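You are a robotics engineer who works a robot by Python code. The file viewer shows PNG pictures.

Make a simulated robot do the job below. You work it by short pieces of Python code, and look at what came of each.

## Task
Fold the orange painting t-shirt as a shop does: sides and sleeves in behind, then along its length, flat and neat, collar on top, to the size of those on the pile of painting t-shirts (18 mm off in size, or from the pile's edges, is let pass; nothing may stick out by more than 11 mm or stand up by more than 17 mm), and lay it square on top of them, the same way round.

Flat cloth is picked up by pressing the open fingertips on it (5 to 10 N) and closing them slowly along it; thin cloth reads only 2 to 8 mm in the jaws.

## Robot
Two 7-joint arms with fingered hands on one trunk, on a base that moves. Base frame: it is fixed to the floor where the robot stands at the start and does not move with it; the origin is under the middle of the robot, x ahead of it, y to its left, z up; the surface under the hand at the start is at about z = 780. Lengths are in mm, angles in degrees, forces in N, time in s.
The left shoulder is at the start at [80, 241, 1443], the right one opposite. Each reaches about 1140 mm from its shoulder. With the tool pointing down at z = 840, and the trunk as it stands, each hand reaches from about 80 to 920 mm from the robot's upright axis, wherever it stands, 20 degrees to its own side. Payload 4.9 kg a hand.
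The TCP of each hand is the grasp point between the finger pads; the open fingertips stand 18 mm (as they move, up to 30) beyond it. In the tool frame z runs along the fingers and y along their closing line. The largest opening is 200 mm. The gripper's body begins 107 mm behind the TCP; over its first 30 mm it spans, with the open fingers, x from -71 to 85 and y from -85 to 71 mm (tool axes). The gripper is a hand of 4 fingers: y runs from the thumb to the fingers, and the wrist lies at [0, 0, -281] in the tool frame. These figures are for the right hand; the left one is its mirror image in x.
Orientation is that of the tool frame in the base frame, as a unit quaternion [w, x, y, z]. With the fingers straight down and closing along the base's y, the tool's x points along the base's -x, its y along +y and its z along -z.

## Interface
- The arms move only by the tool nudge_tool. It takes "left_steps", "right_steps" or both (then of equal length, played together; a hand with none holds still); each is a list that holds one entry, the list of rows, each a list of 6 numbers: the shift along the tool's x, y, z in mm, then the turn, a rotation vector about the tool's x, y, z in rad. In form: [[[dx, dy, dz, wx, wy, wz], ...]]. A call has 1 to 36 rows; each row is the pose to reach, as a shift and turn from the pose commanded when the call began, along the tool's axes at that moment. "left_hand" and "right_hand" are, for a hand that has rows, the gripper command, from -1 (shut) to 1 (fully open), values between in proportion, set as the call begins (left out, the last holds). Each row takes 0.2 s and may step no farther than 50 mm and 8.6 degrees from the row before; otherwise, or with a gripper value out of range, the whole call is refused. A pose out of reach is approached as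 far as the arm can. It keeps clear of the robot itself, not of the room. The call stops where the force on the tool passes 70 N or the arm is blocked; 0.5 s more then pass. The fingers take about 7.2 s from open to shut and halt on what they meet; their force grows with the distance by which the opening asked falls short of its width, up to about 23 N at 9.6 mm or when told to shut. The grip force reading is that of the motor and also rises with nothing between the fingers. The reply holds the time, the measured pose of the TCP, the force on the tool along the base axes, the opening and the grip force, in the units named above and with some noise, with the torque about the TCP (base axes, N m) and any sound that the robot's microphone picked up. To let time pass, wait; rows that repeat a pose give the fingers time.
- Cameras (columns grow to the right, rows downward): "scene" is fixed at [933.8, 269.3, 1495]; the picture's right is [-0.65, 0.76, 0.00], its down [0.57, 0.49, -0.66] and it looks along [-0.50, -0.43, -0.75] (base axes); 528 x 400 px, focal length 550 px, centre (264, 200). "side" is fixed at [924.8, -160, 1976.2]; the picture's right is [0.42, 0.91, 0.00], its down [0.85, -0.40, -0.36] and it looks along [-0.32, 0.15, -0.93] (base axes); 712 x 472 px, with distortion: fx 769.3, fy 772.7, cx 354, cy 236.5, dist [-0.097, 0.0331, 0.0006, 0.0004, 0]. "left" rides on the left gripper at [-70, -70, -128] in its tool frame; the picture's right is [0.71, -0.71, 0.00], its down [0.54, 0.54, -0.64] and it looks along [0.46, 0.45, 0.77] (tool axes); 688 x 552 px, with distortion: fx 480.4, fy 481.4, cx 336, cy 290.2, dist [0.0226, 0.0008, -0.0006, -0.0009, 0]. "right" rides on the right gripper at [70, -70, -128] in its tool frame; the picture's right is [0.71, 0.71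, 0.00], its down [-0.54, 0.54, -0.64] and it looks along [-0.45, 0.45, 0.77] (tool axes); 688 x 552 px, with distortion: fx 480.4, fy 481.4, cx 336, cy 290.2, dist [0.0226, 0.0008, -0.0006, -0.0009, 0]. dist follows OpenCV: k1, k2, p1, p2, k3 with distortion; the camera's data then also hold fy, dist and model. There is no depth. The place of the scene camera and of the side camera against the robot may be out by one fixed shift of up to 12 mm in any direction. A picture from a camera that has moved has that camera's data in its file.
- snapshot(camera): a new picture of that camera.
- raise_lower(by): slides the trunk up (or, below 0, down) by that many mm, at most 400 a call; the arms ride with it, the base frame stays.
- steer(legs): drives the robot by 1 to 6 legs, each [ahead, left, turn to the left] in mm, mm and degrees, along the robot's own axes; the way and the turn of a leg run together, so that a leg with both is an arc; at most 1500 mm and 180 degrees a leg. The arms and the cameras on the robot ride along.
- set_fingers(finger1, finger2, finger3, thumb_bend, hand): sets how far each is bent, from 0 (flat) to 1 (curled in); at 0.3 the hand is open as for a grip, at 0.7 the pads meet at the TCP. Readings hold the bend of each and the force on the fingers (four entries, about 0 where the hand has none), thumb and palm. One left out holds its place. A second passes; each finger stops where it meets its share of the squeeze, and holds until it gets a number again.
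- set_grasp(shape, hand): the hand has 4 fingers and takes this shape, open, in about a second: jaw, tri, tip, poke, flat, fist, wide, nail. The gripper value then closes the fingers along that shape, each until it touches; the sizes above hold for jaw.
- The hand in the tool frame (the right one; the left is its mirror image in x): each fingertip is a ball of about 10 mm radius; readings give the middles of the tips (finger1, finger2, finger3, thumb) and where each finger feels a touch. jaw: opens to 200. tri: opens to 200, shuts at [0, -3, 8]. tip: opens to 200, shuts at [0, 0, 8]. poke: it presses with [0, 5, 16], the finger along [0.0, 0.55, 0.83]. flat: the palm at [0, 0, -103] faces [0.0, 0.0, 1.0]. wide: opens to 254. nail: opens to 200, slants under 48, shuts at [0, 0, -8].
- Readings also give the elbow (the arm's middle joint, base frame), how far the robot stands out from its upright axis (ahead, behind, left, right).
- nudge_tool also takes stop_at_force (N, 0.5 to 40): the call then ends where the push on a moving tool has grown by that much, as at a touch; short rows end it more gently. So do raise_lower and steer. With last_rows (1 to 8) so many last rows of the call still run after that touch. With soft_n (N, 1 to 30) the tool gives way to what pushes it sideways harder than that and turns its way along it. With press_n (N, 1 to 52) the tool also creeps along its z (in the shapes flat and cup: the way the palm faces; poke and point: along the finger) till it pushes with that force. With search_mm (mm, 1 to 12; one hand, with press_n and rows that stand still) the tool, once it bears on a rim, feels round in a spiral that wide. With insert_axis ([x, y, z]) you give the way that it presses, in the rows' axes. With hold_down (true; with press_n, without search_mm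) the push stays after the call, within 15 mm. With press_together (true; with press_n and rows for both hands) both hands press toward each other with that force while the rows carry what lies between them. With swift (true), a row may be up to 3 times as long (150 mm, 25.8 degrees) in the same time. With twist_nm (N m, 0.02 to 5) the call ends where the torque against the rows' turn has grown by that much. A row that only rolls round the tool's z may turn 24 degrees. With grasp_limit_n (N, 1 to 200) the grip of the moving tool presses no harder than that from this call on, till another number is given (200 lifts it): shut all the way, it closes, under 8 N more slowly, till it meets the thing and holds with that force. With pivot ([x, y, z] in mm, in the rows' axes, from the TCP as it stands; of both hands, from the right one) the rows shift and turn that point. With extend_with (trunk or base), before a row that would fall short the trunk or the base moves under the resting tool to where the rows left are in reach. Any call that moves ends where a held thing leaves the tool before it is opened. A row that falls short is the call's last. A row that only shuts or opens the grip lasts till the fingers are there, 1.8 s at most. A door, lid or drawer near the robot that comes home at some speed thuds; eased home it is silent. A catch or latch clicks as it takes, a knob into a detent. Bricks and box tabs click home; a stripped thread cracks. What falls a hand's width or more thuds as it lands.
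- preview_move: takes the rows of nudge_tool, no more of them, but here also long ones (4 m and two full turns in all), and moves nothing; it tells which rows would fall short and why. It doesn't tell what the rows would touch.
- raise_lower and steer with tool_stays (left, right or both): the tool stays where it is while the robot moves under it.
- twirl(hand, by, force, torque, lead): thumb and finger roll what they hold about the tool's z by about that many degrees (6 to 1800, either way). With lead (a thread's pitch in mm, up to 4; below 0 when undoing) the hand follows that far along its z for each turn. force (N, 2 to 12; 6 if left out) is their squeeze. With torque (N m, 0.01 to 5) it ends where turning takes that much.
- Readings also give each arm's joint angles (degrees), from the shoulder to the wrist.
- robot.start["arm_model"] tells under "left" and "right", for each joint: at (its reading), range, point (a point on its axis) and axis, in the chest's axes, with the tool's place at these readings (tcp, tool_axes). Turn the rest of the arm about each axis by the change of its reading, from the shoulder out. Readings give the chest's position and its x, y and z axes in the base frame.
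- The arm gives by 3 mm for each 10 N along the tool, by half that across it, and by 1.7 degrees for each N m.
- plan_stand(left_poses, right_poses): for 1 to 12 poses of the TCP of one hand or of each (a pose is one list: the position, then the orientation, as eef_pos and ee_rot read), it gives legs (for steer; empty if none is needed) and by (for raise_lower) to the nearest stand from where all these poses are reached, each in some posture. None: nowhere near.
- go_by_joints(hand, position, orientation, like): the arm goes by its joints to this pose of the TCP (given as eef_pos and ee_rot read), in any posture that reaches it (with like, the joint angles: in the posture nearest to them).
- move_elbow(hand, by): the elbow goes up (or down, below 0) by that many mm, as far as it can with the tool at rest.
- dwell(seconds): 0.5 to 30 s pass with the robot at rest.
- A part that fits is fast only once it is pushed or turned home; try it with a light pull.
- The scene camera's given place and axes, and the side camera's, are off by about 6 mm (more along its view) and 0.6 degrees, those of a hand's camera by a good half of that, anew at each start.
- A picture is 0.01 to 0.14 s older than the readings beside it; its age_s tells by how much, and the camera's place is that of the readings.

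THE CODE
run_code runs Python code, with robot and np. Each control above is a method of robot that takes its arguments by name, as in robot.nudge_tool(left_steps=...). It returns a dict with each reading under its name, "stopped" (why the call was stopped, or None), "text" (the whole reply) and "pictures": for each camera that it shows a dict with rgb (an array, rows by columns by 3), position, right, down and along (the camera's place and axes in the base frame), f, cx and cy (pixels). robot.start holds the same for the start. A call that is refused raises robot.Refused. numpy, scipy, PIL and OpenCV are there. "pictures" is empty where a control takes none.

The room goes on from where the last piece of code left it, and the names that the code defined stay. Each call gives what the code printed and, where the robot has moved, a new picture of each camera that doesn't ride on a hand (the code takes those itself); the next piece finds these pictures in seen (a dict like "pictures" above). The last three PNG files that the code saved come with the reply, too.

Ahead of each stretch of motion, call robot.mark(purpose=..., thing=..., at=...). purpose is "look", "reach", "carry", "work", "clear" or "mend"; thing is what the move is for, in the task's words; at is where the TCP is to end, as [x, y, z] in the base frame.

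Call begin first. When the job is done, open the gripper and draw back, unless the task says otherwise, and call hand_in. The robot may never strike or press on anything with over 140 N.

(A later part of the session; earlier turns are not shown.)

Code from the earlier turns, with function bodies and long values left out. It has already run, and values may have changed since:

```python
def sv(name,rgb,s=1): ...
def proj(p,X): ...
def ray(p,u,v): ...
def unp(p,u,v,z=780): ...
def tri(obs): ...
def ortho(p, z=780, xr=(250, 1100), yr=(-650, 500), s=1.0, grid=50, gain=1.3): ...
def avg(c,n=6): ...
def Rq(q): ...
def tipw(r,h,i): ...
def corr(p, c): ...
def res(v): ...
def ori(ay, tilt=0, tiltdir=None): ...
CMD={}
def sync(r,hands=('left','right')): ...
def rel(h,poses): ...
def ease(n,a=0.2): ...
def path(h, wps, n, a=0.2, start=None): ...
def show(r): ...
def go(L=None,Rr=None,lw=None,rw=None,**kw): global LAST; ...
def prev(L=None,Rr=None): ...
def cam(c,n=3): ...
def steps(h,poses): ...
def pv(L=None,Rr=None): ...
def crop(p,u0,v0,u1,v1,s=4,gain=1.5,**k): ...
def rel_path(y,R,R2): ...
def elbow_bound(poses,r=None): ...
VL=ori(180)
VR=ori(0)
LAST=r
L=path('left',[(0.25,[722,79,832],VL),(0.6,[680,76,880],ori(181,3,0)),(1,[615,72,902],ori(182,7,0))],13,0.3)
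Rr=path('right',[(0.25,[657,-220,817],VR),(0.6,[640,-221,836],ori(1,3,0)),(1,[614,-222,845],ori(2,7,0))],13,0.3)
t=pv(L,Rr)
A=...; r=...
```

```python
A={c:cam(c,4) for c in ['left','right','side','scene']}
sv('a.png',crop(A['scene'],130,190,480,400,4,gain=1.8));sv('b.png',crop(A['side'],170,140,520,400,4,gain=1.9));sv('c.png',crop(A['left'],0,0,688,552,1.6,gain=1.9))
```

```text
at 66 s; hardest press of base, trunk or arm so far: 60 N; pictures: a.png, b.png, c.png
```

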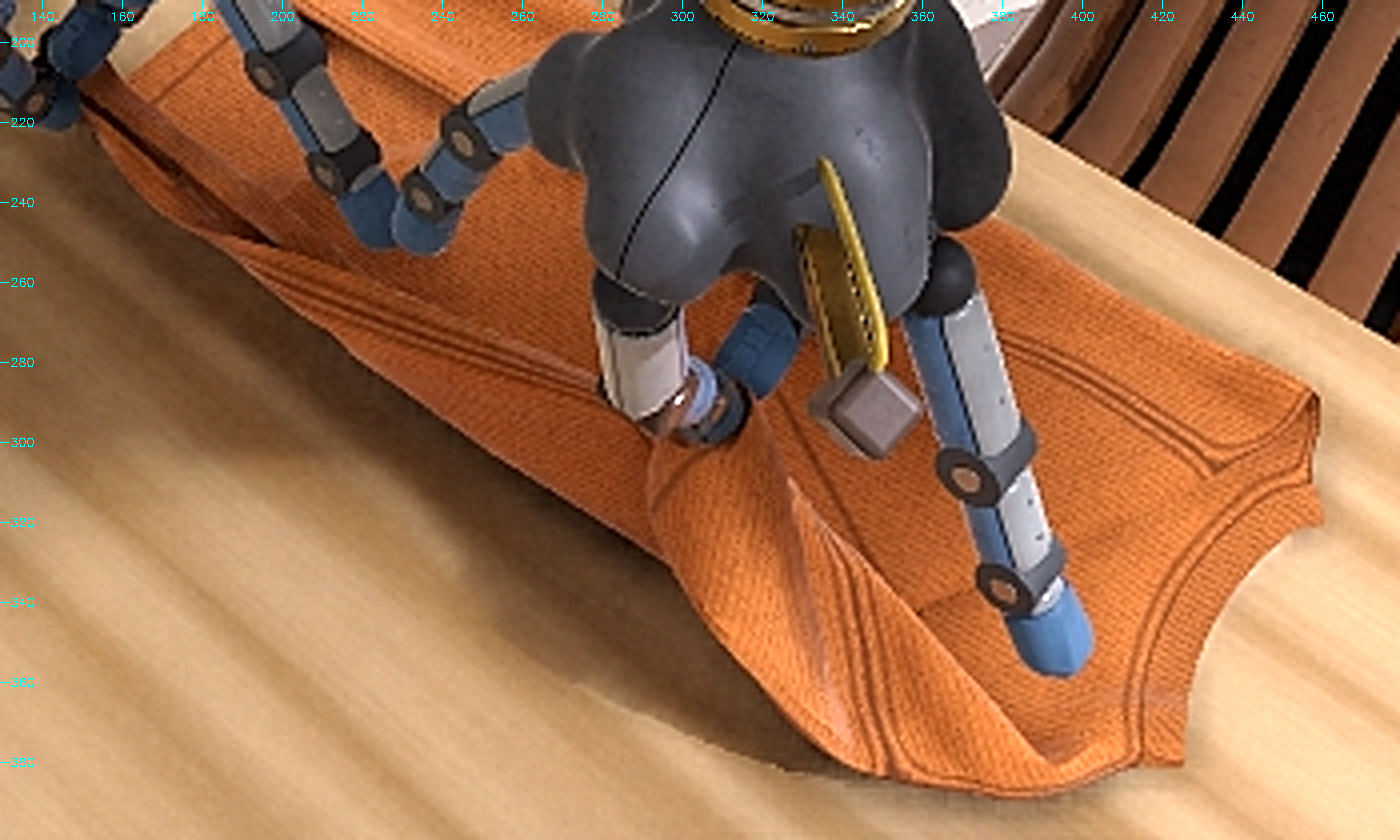

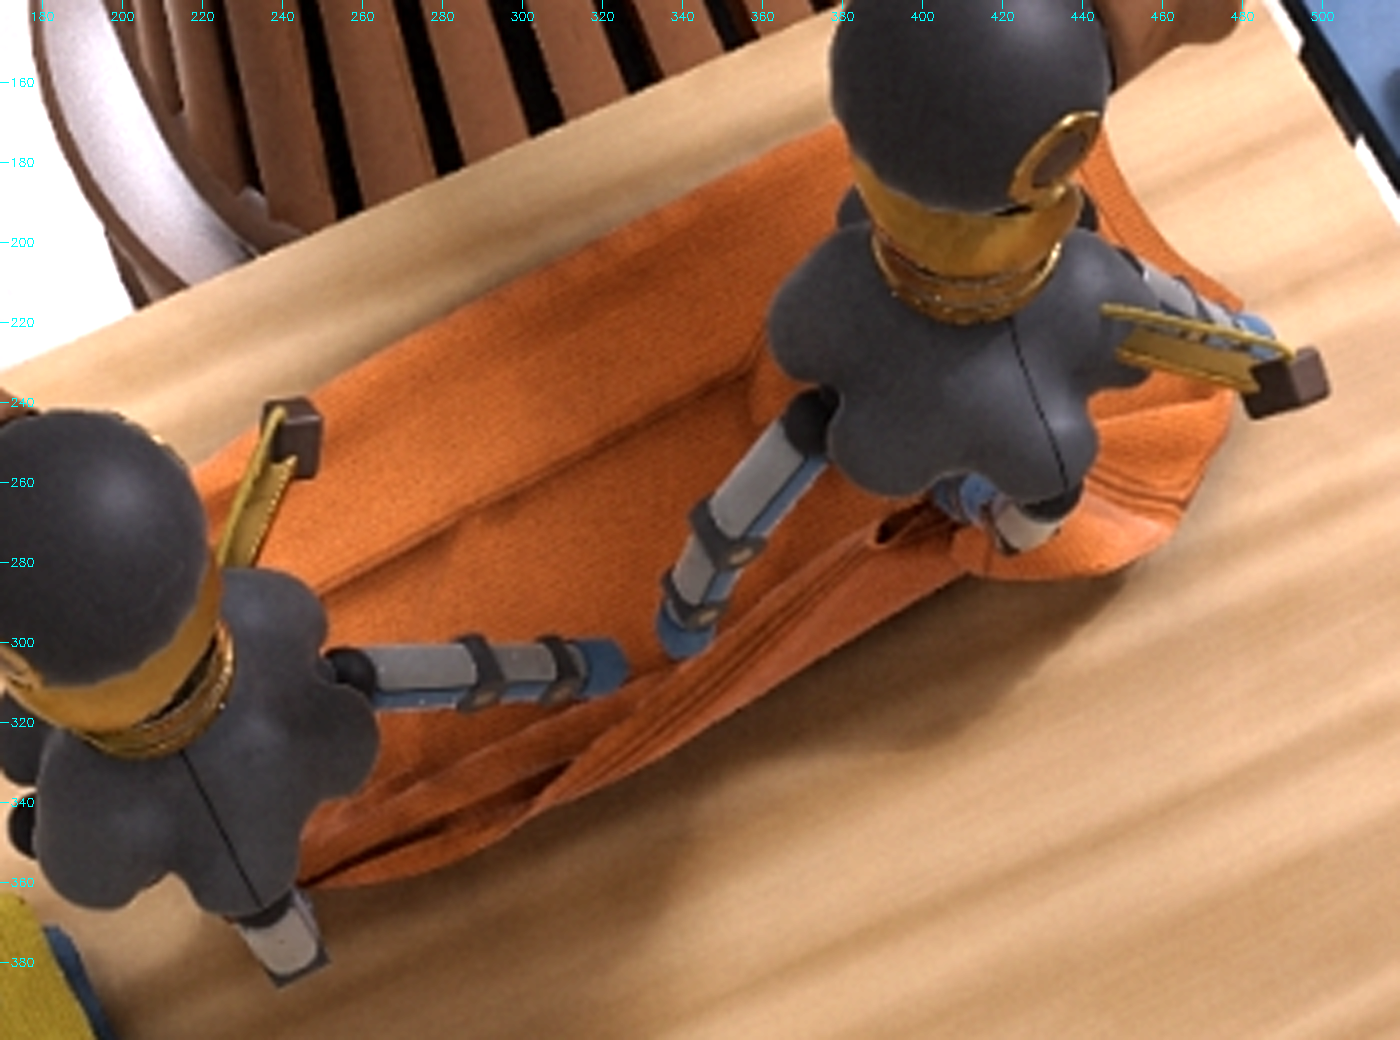

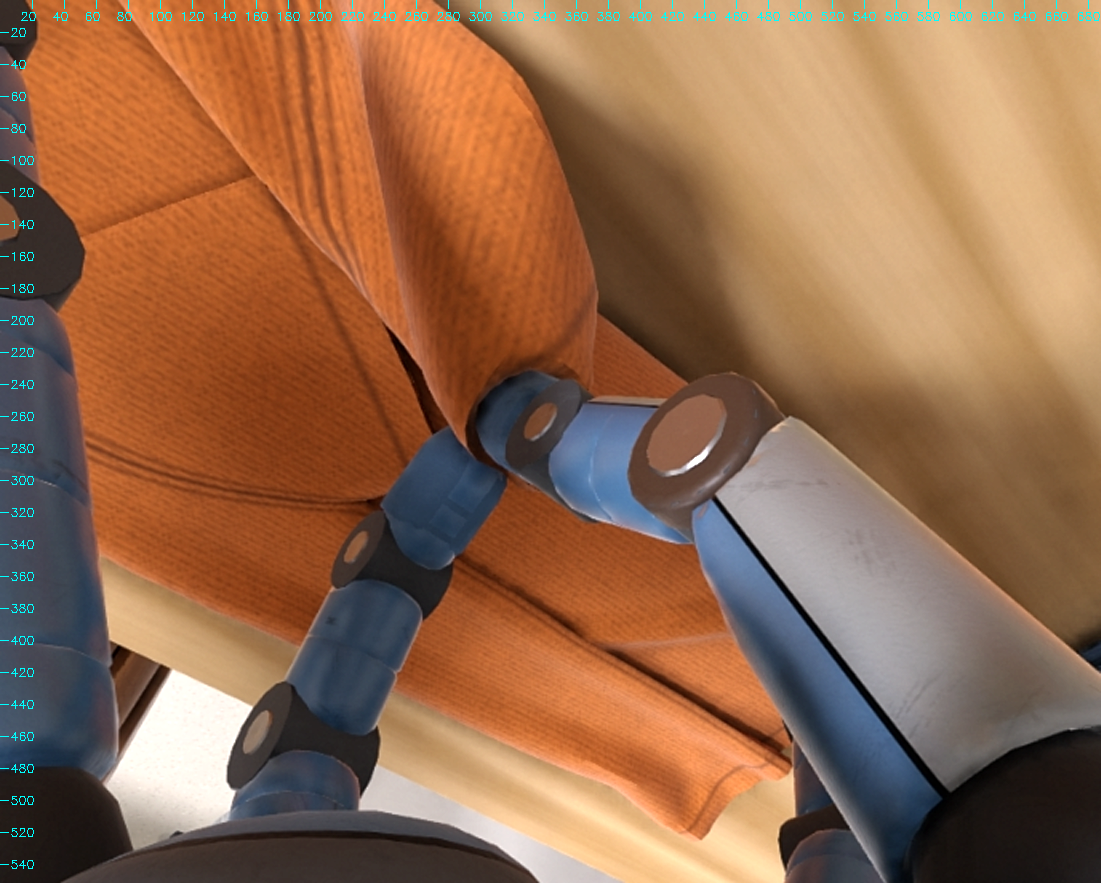

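```python
print('valley hem',unp(A['right'],269,196,786),'flap1 hem',unp(A['right'],50,52,796))
print('near hem corner',tri([(A['left'],438,524),(A['scene'],215,155)]))
print('near shoulder corner',unp(A['scene'],458,287,797),'collar tips',unp(A['scene'],460,320,785),unp(A['scene'],425,381,785))
print('far shoulder bend',unp(A['scene'],390,388,790))
for uv in [(220,279),(260,307),(295,329)]: print('far silhouette',unp(A['scene'],*uv,788))
for uv in [(310,338),(350,316),(410,284)]: print('far silhouette side',unp(A['side'],*uv,795))
sv('o.png',ortho(A['side'],792,(350,750),(-300,320),2,50,gain=1.7));sv('o2.png',ortho(A['scene'],790,(350,750),(-300,320),2,50,gain=1.7))
```

```text
valley hem [ 606.98012532 -242.6497034   786.        ] flap1 hem [ 520.69893355 -244.50952163  796.        ]
near hem corner (array([ 446.23680848, -260.0453607 ,  797.19887708]), [array([-2. ,  2.1]), array([-1.1,  1. ])])
near shoulder corner [410.11115037 204.96621301 797.        ] collar tips [449.61695884 232.20197159 785.        ] [562.21835697 239.37324479 785.        ]
far shoulder bend [602.92442579 209.46941644 790.        ]
far silhouette [624.76475864 -76.38613149 788.        ]
far silhouette [621.75408275   0.9307596  788.        ]
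far silhouette [616.26058581  61.55316755 788.        ]
far silhouette side [ 631.25096035 -106.90698917  795.        ]
far silhouette side [626.11475868 -34.50650184 795.        ]
far silhouette side [619.86222177  75.94532684 795.        ]
at 66 s; hardest press of base, trunk or arm so far: 60 N; pictures: o.png, o2.png
```

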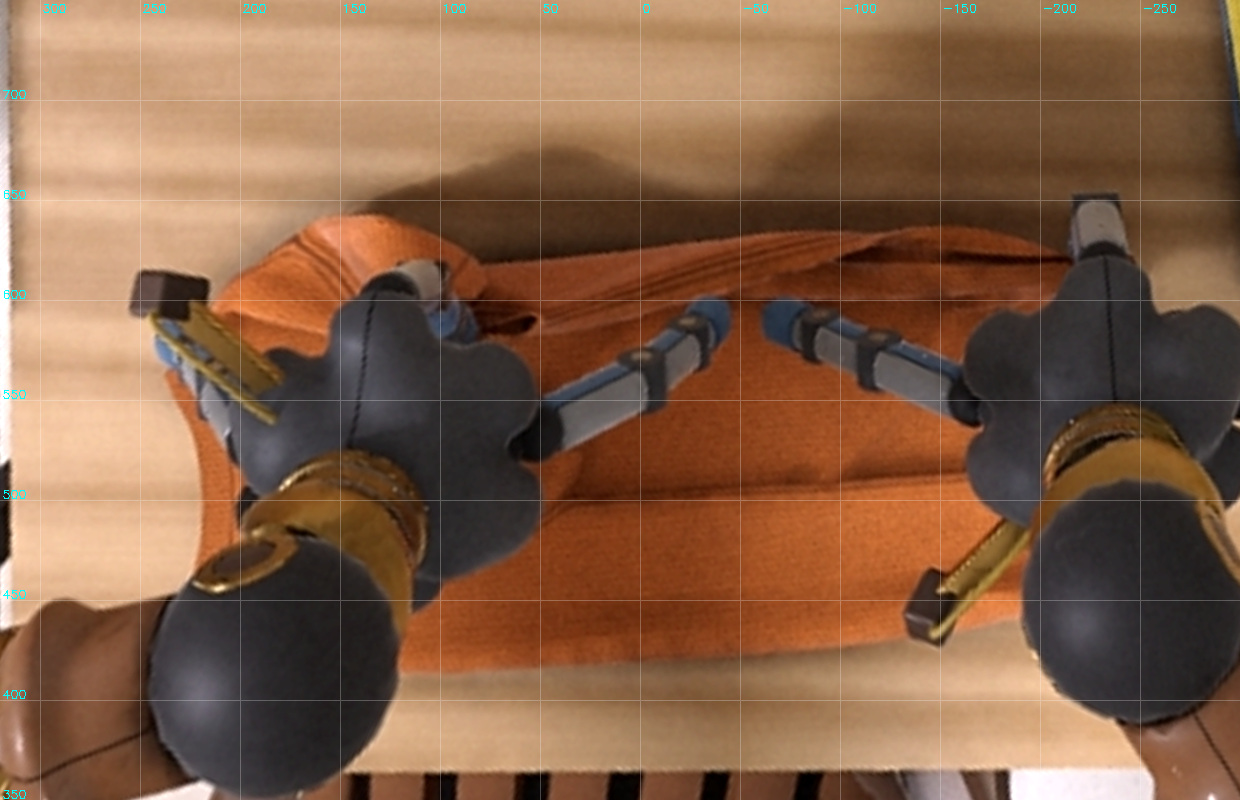

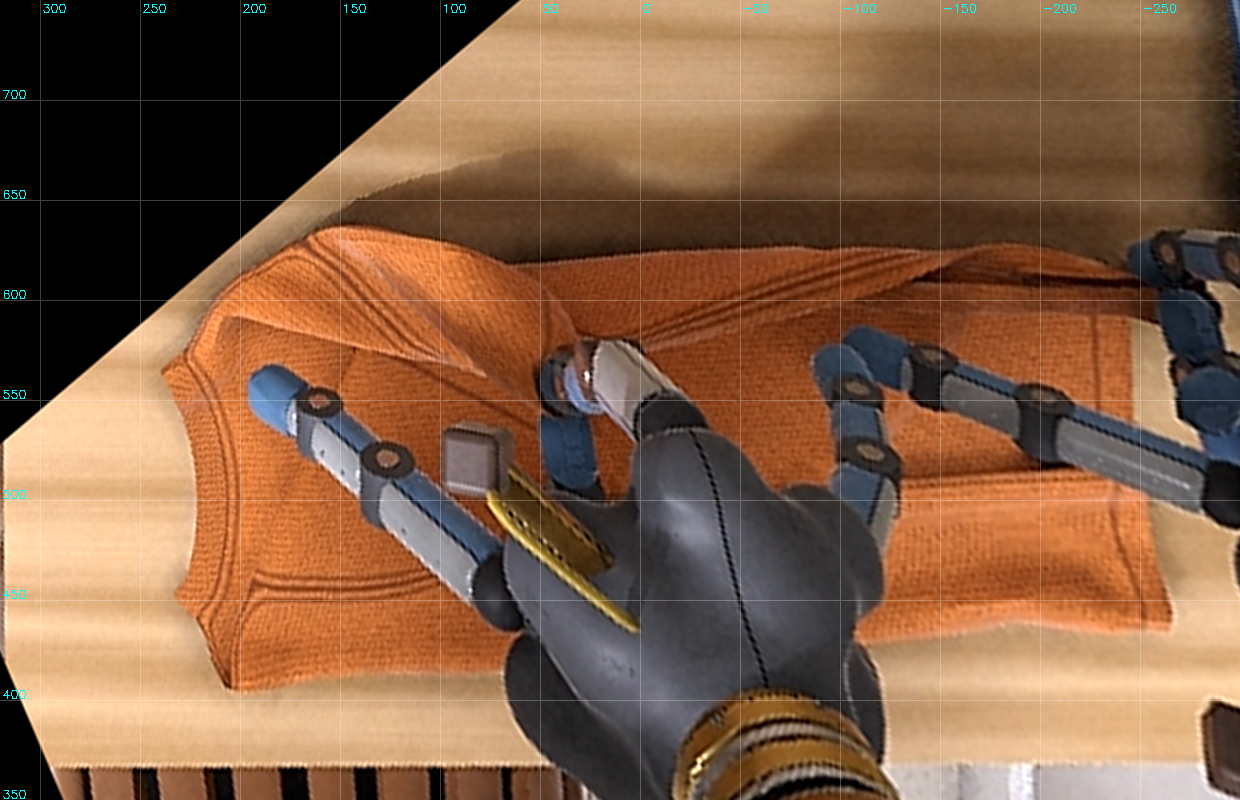

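```python
L=path('left',[(0.5,[553,70,872],ori(183,12,0)),(1,[516,68,818],ori(183,15,0))],11,0.3)
Rr=path('right',[(0.5,[600,-223,832],ori(3,12,0)),(1,[591,-224,812],ori(3,15,0))],11,0.3)
print(elbow_bound(Rr));t=pv(L,Rr);print(t)
if 'every row' in t:
    r=go(L,Rr);print(r['right_bend'])
    A={c:cam(c,2) for c in ['left','right','scene','side']}
    sv('l.png',crop(A['left'],0,0,688,552,1.4,gain=1.7));sv('a.png',crop(A['scene'],110,130,490,400,3,gain=1.8));sv('o.png',ortho(A['side'],792,(350,750),(-300,320),2,50,gain=1.7))
```

```text
-508
every row is in reach
t 68.4 stopped None chest [5.4, 98.2, 1443.5]
left [515.3, 67.9, 814.7] z [ 0.26  0.   -0.97] ay -177.0 F [0.4, -1.8, -0.8] w 14.7 gf 23.4 ff [0.1, 0.1, 0.0, 0.0, 0.0, 0.1] tips [0.3, 20.2, 4.4] [-0.1, 2.0, 3.7] q [30.1, 50.4, -111.5, 107.8, -149.2, 85.2, 91.3] el [388.9, 476.0, 1147.0]
right [591.6, -223.8, 809.3] z [ 0.26 -0.   -0.97] ay 2.9 F [0.8, 0.8, 1.9] w 131.6 gf 0.0 ff [0.1, 0.1, 0.0, 0.0, 0.0, 0.0] tips [0.0, 22.0, 9.9] [-0.2, 12.4, -10.1] q [82.5, 43.2, -109.3, 108.4, 31.6, -78.6, 31.9] el [158.0, -430.0, 1109.0]
[0.0, 0.64, 1.0, 0.82]
at 69 s; hardest press of base, trunk or arm so far: 60 N; pictures: scene, side, l.png, a.png, o.png
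```

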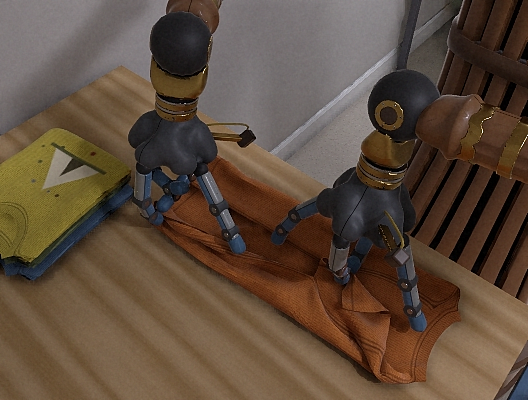

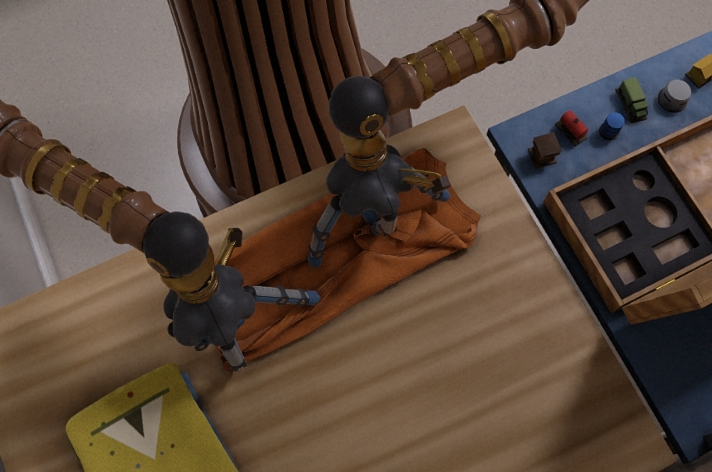

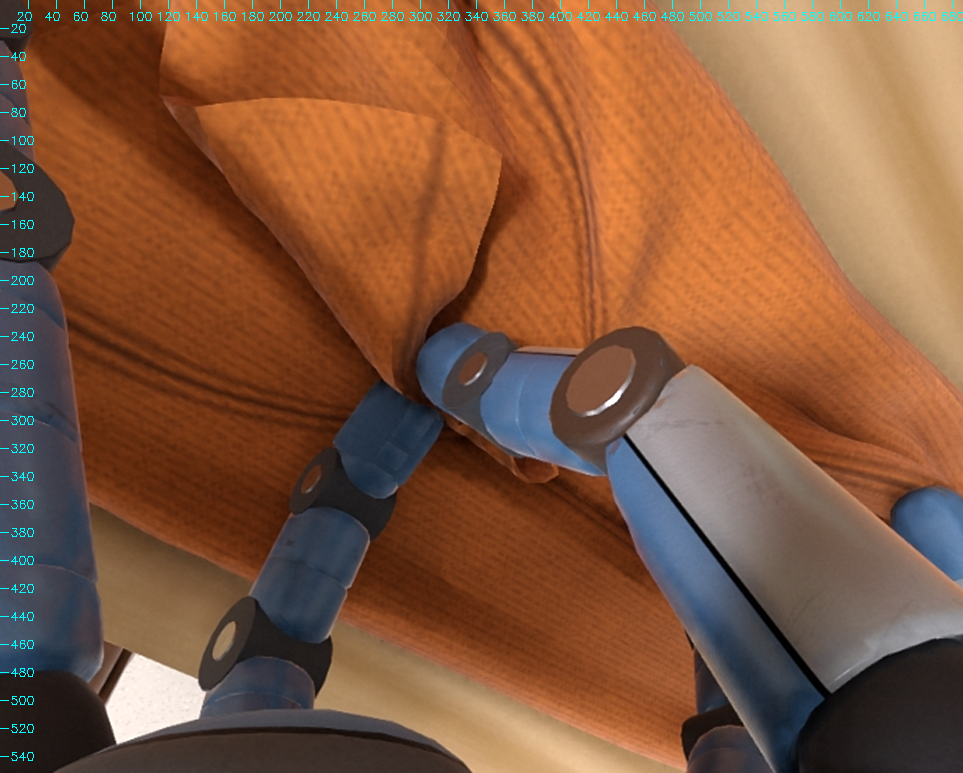

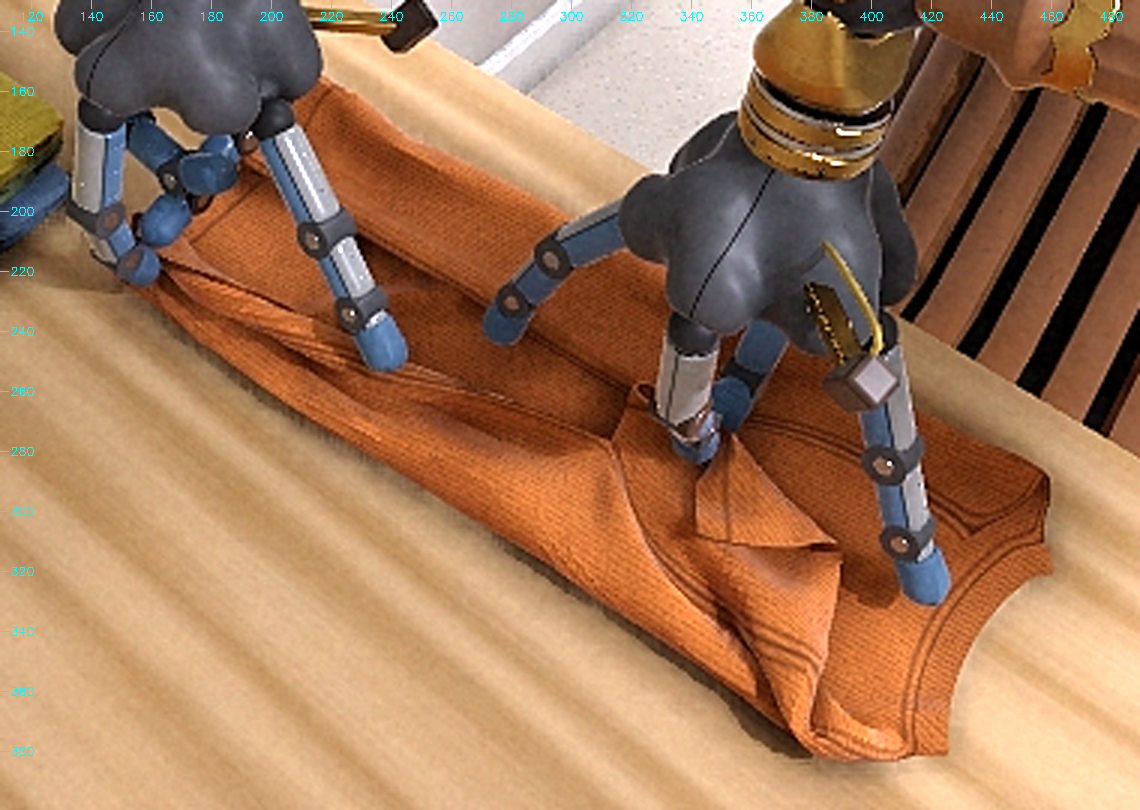

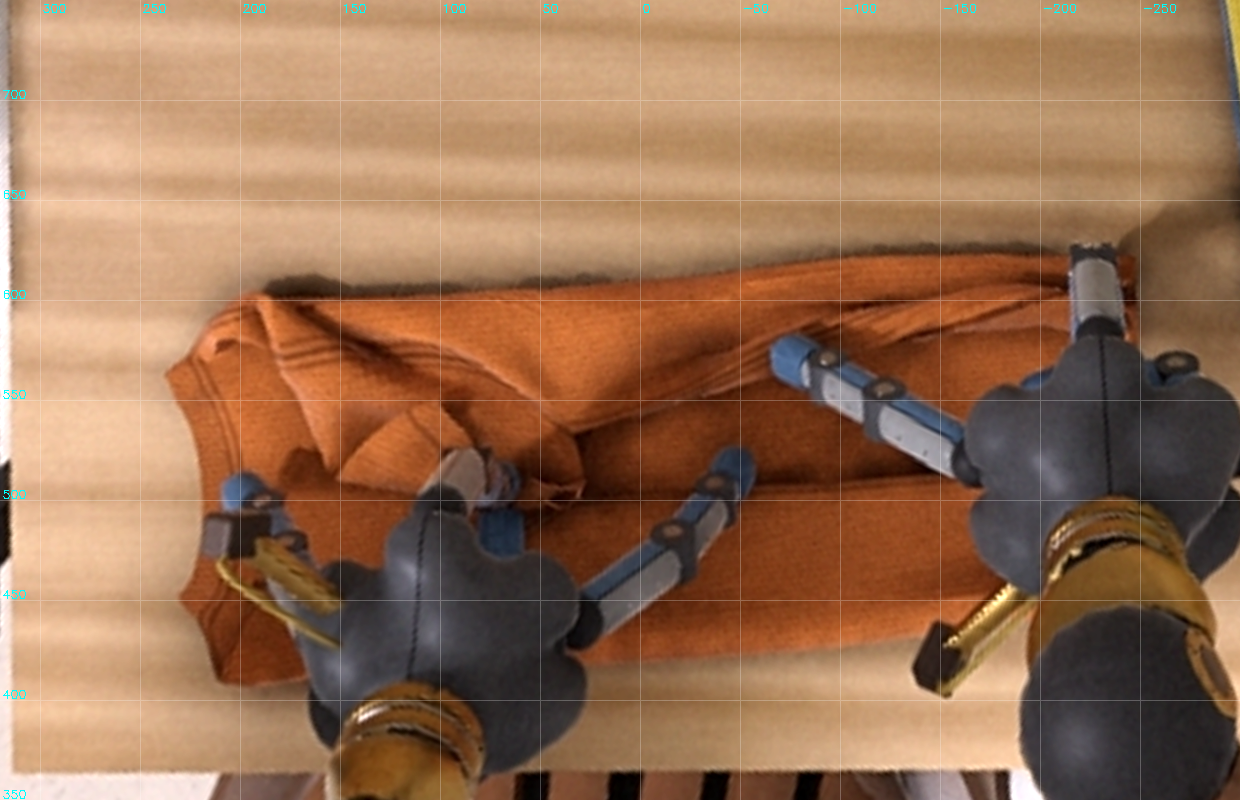

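```python
robot.mark(purpose='clear',thing='orange painting t-shirt (second side fold)',at=[585,-224,880])
r=robot.set_fingers(hand='right',finger2=0.61,thumb_bend=0.60);LAST=r;print(r['right_bend'])
pl,Rl=CMD['left'];pr,Rr_=CMD['right']
L=[(pl+[-1.5*i,0,0.7*i],Rl) for i in range(7)];L+=path(None,[(1,[508,80,885],ori(183,5,0))],7,0.3,start=L[-1])
Rr=[(pr+[-2*i,0,0.7*i],Rr_) for i in range(7)];Rr+=path(None,[(1,[580,-224,880],ori(3,5,0))],7,0.3,start=Rr[-1])
print(elbow_bound(Rr));t=pv(L,Rr);print(t)
if 'every row' in t:
    r=go(L,Rr,lw=44);print(r['right_bend'])
    A={c:cam(c,3) for c in ['left','right','scene','side']}
    sv('l.png',np.hstack([crop(A['left'],0,0,688,552,1.1,gain=1.7),crop(A['right'],0,0,688,552,1.1,gain=1.7)]));sv('a.png',crop(A['scene'],110,130,490,400,3,gain=1.8));sv('o.png',ortho(A['side'],792,(350,750),(-300,320),2,50,gain=1.7))
```

```text
[0.0, 0.61, 1.0, 0.63]
-514
every row is in reach
t 74.0 stopped None chest [5.7, 98.2, 1443.5]
left [507.3, 79.5, 881.8] z [ 0.09  0.   -1.  ] ay -177.1 F [-0.6, -1.4, -0.4] w 45.1 gf 0.1 ff [0.1, 0.0, 0.1, 0.0, 0.0, 0.0] tips [0.5, 32.3, 8.0] [0.6, -31.3, 8.4] q [30.9, 53.6, -103.5, 111.8, -133.9, 92.1, 87.1] el [404.0, 489.0, 1170.0]
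right [580.9, -223.9, 877.5] z [ 0.09  0.   -1.  ] ay 2.8 F [0.5, -1.6, -1.4] w 133.7 gf 0.1 ff [0.1, 0.1, 0.0, 0.0, 0.1, 0.0] tips [-0.3, 33.6, 8.4] [-0.5, -25.6, -0.1] q [75.6, 47.2, -99.7, 111.1, 43.7, -93.0, 33.2] el [201.0, -444.0, 1135.0]
[0.0, 0.61, 1.0, 0.61]
at 74 s; hardest press of base, trunk or arm so far: 60 N; pictures: scene, side, l.png, a.png, o.png
```

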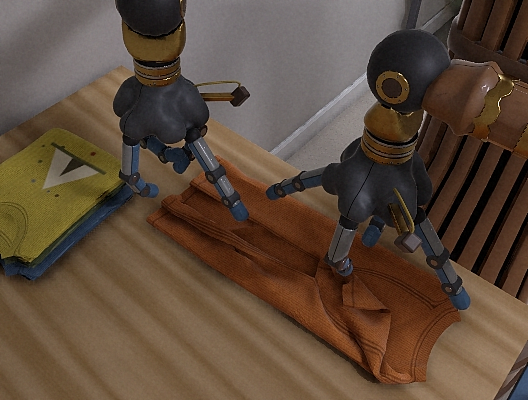

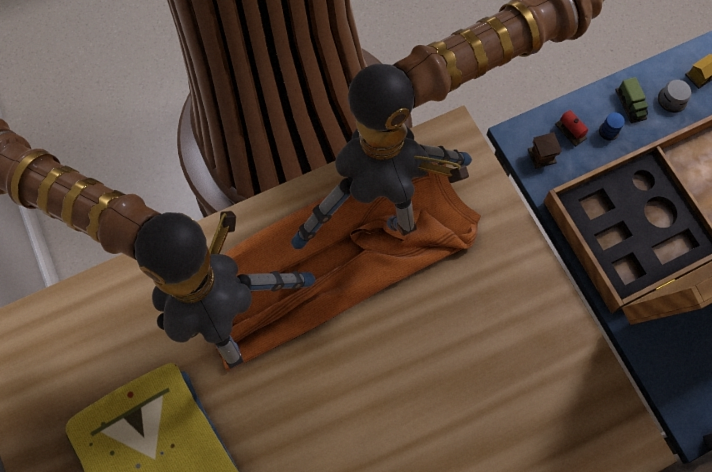

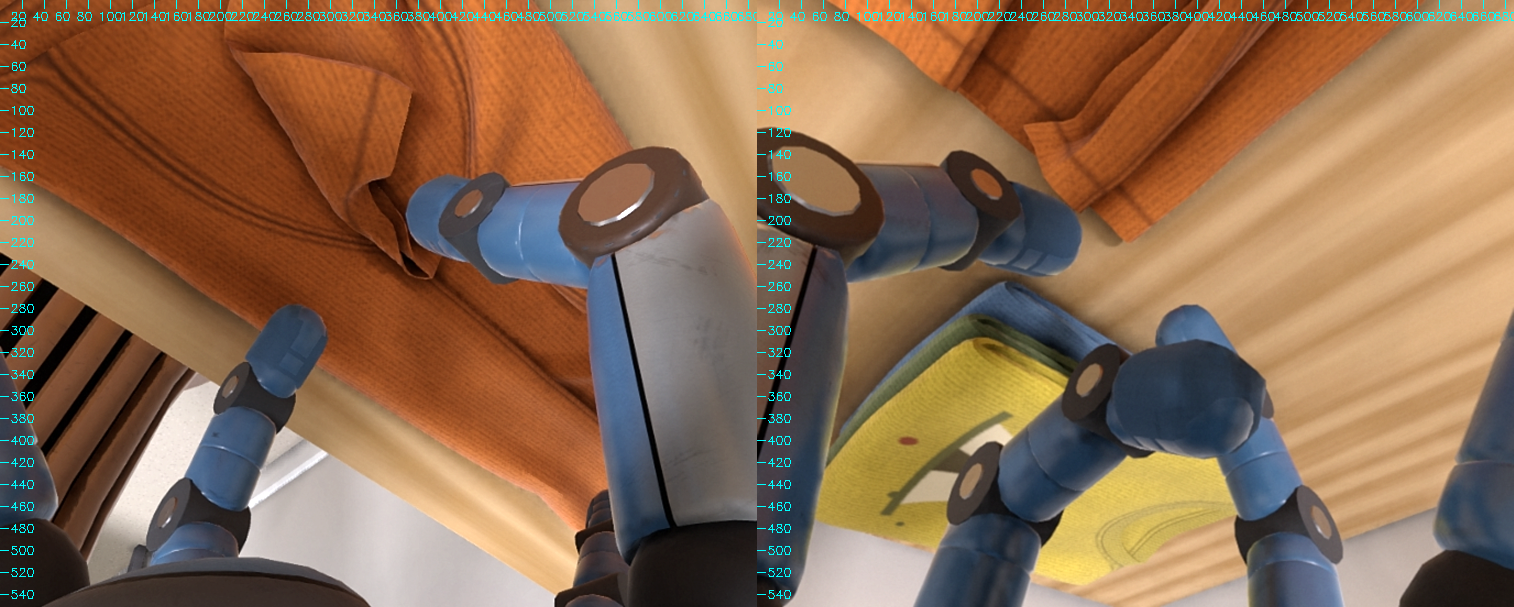

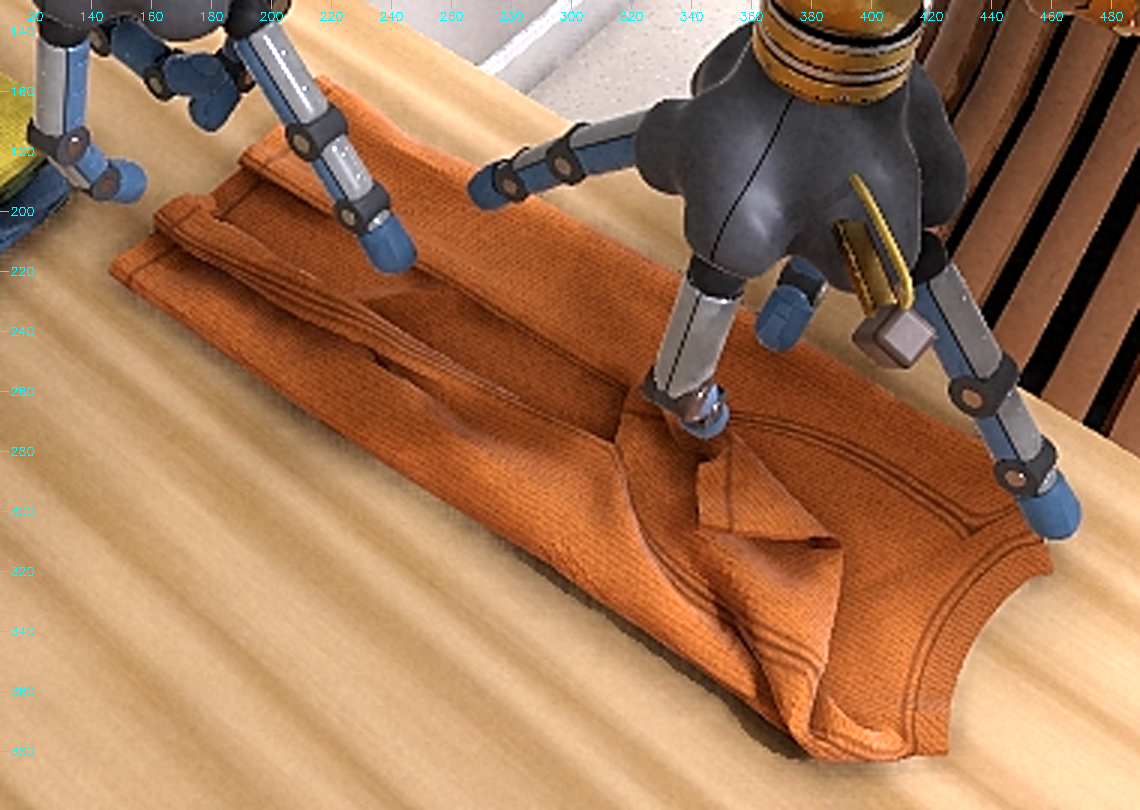

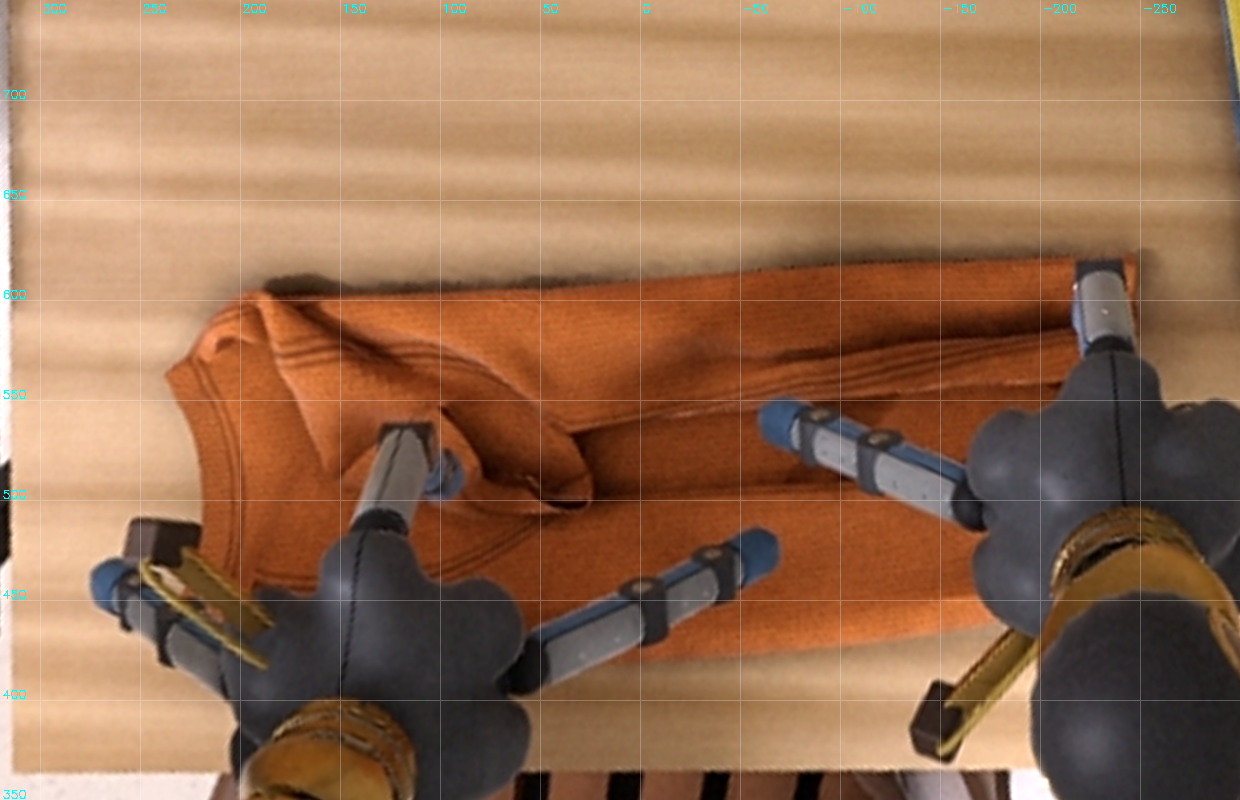

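```python
sv('a.png',crop(A['right'],150,0,600,240,3,gain=1.7));sv('b.png',crop(A['left'],160,0,560,280,3,gain=1.8))
sv('c.png',np.hstack([crop(A['scene'],300,250,440,395,5,gain=1.7),crop(A['side'],340,170,490,315,5,gain=1.8)]))
```

```text
at 74 s; hardest press of base, trunk or arm so far: 60 N; pictures: a.png, b.png, c.png
```

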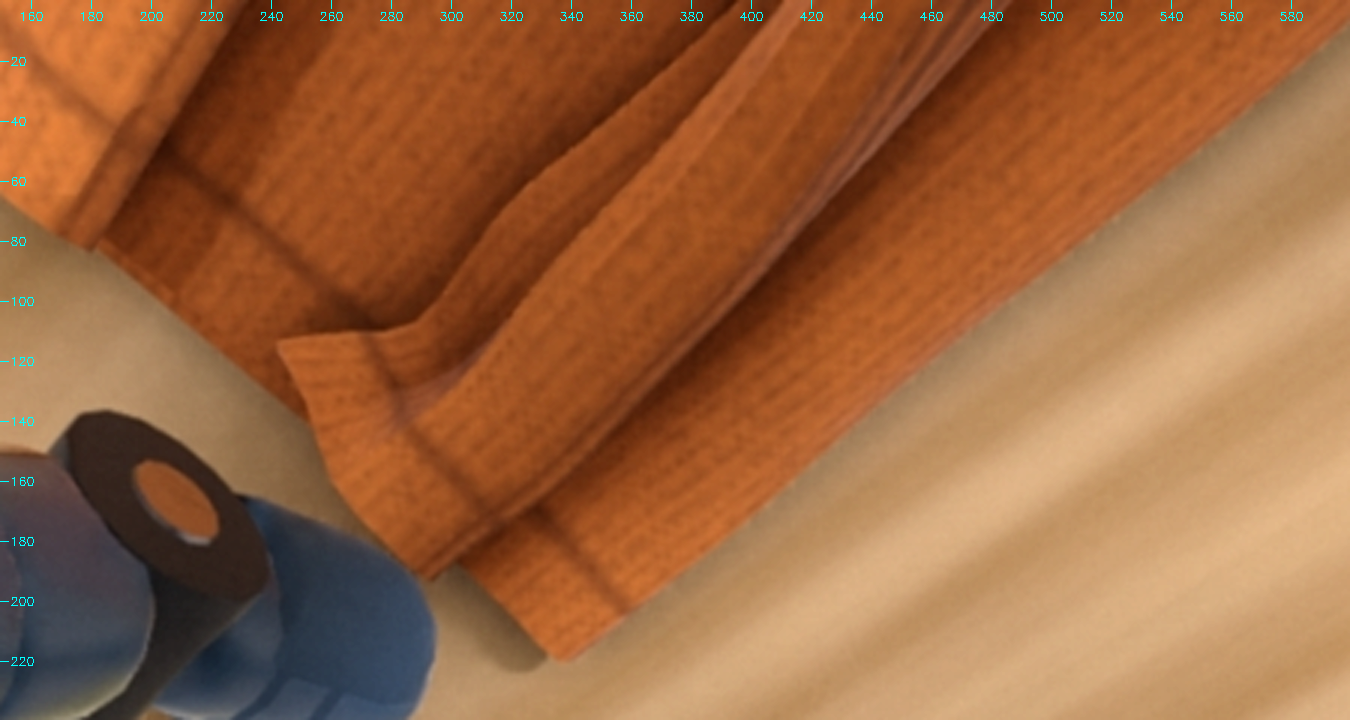

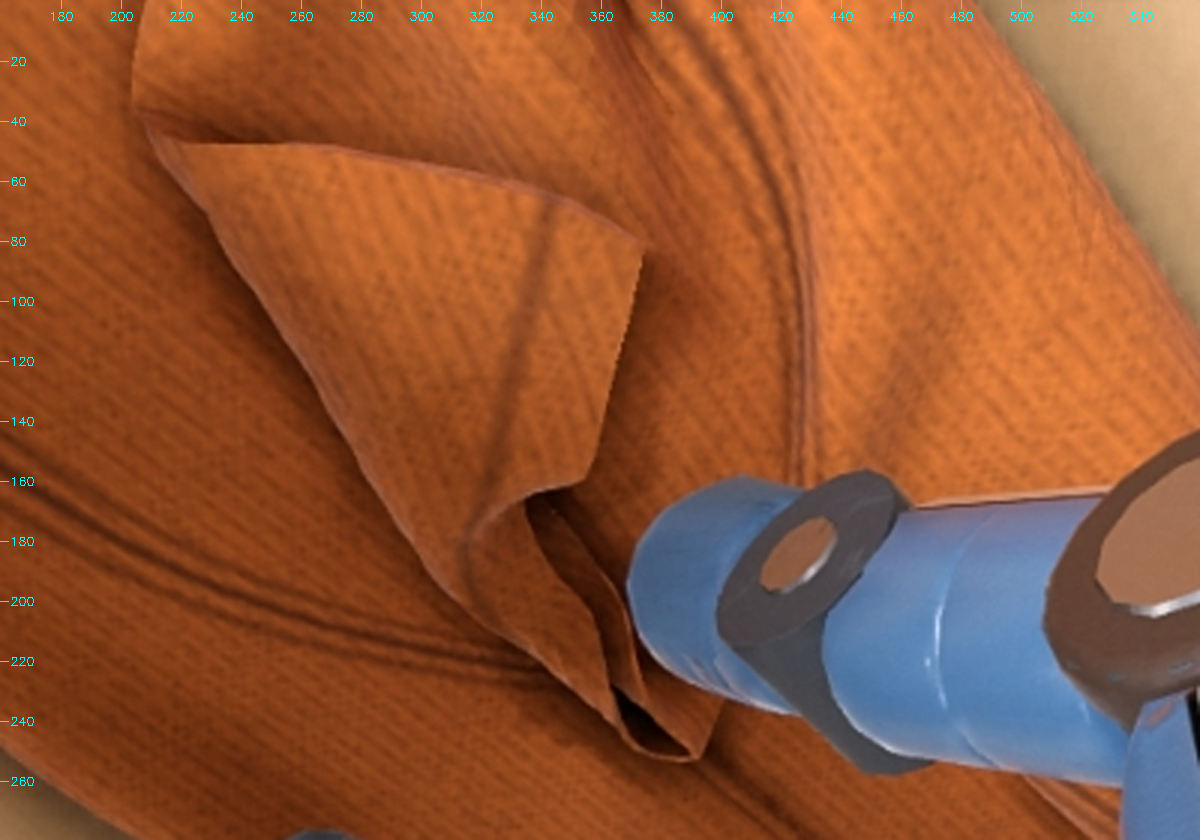

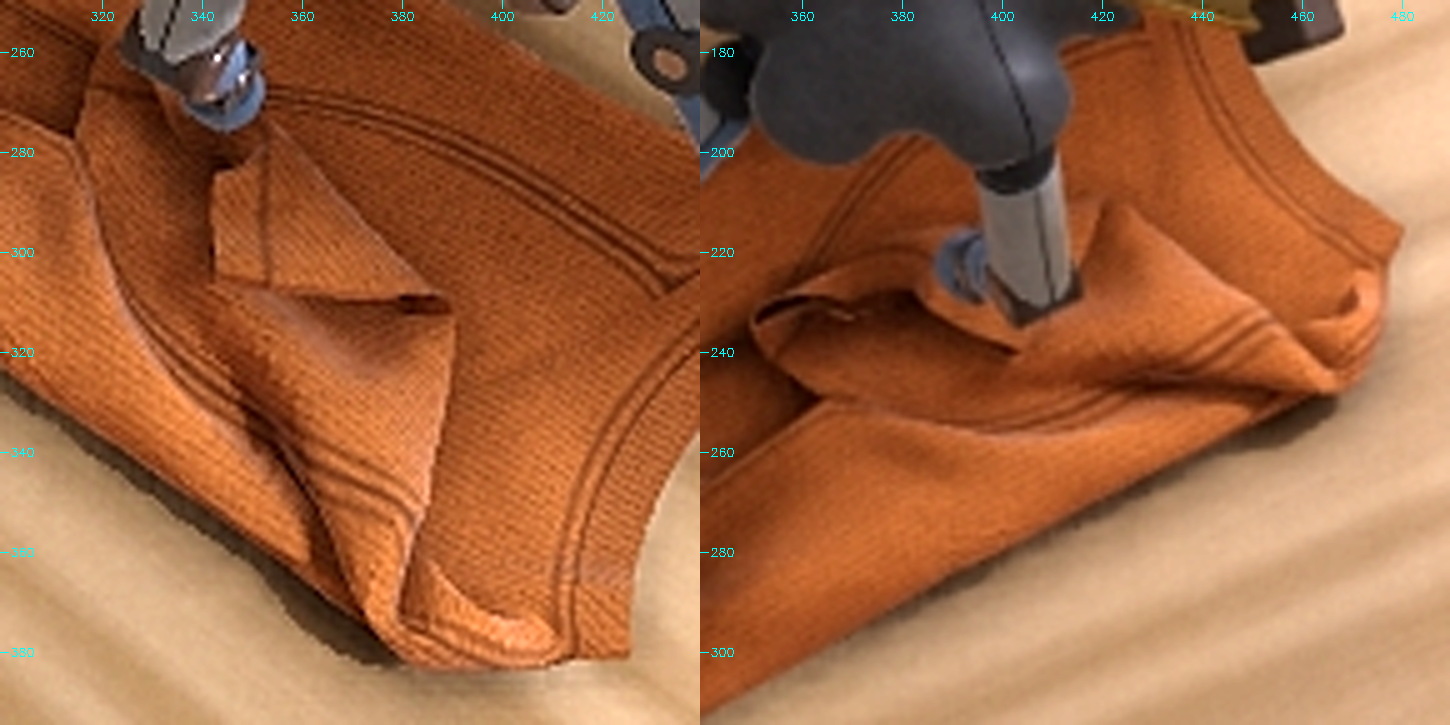

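```python
def T(name,**k):
    X,e=tri([(A[c],*uv) for c,uv in k.items()]);print(name,np.round(X,1),[x.tolist() for x in e]);return X
T('C',left=(375,81),scene=(342.5,306),side=(404,240))
T('crease top',left=(207,39),scene=(389,310),side=(422,209))
T('cuff kink',left=(355,159),scene=(342,284),side=(383,227))
T('cuff low',left=(392,253),side=(350,235))
T('underarm',scene=(314,277),side=(364,249))
T('shoulder seam',scene=(384,352),side=(452,230))
T('shoulder fold end',scene=(381,380),side=(467,247))
T('hem fold',right=(337,219),scene=(146,219))
T('hem seam',right=(293,193),scene=(161,203))
T('hem crest',right=(242,113),scene=(180,194))
T('flap1',right=(178,83),scene=(190,183))
```

```text
C [553.   97.5 809.2] [[1.2, 0.2], [0.9, -0.0], [-0.2, 0.4]]
crease top [515.1 151.  806.8] [[4.6, 2.7], [0.8, 0.5], [0.2, -0.4]]
cuff kink [522.4  76.7 809.1] [[-2.3, 8.0], [1.8, -0.2], [1.2, 2.8]]
cuff low [504.4  23.5 801.4] [[-0.8, 1.0], [0.2, 0.3]]
underarm [535.7  33.7 799.9] [[0.3, -0.1], [0.0, 0.2]]
shoulder seam [570.1 178.5 802.5] [[0.9, -0.5], [-0.0, 0.8]]
shoulder fold end [599.7 193.6 783.8] [[-0.7, 0.5], [0.0, -0.8]]
hem fold [ 620.2 -247.1  789.7] [[-0.8, 1.8], [0.5, 0.4]]
hem seam [ 586.9 -245.5  802.6] [[-0.2, 0.5], [0.1, 0.1]]
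hem crest [ 548.5 -238.3  795.8] [[-1.9, 6.1], [1.4, 0.8]]
flap1 [ 521.8 -243.7  798.9] [[-0.3, 1.1], [0.2, 0.1]]
at 74 s; hardest press of base, trunk or arm so far: 60 N; pictures: none, as the robot has not moved
```

```python
ML=ori(180,22,180); MR=ori(-12,22,168)
def tcp_from(ball,R,ty): return np.asarray(ball,float)-R@np.array([0,ty,8.])
robot.mark(purpose='mend',thing='orange painting t-shirt (turned-back cuff corner and hem edge)',at=[588,-218,812])
pL=tcp_from([574,96,800],ML,-23); pR=tcp_from([608,-222,797],MR,23)
print(pL,pR)
L=path('left',[(0.6,[548,95,880],ori(180,12,180)),(1,pL+[0,0,35],ML)],18,0.3)
Rr=path('right',[(0.6,[582,-220,885],ori(-10,12,170)),(1,pR+[0,0,50],MR)],18,0.3)
print(elbow_bound(Rr));t=pv(L+[(pL,ML)],Rr+[(pR,MR)]);print(t)
if 'every row' in t:
    r=go(L,Rr,lw=26,rw=26);print(r['right_bend'],r['right_shape'],r['right_fingertips'])
    A={c:cam(c,2) for c in ['left','right']}
    sv('l.png',crop(A['left'],0,0,688,552,1.4,gain=1.7,step=40));sv('r.png',crop(A['right'],0,0,688,552,1.4,gain=1.7,step=40))
```

```text
[555.67162409  96.         816.03342249] [ 590.07214308 -218.18931638  813.03342249]
-513
every row is in reach
t 77.8 stopped None chest [7.2, 98.1, 1443.5]
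left [555.2, 96.4, 847.4] z [-0.37  0.   -0.93] ay 180.0 F [-1.7, -2.2, 0.5] w 25.9 gf 0.0 ff [0.0, 0.0, 0.1, 0.0, 0.0, 0.0] tips [0.1, 21.5, 8.0] [0.9, -22.2, 7.8] q [22.1, 54.6, -92.1, 81.3, -106.1, 93.8, 61.3] el [432.0, 440.0, 1183.0]
right [590.5, -217.9, 860.5] z [-0.37  0.08 -0.93] ay -12.3 F [2.6, -0.5, 0.1] w 25.9 gf 0.1 ff [0.1, 0.0, 0.0, 0.0, 0.0, 0.0] tips [-0.7, 21.7, 7.8] [0.1, -22.5, 8.3] q [55.8, 52.8, -89.9, 84.2, 67.6, -103.0, 43.0] el [315.0, -412.0, 1174.0]
[0.0, 0.65, 0.0, 0.65] tip [[143.4, 0.4, -11.0], [-0.7, 21.7, 7.8], [-146.0, -0.1, -12.9], [0.1, -22.5, 8.3]]
at 78 s; hardest press of base, trunk or arm so far: 60 N; pictures: scene, side, l.png, r.png
```

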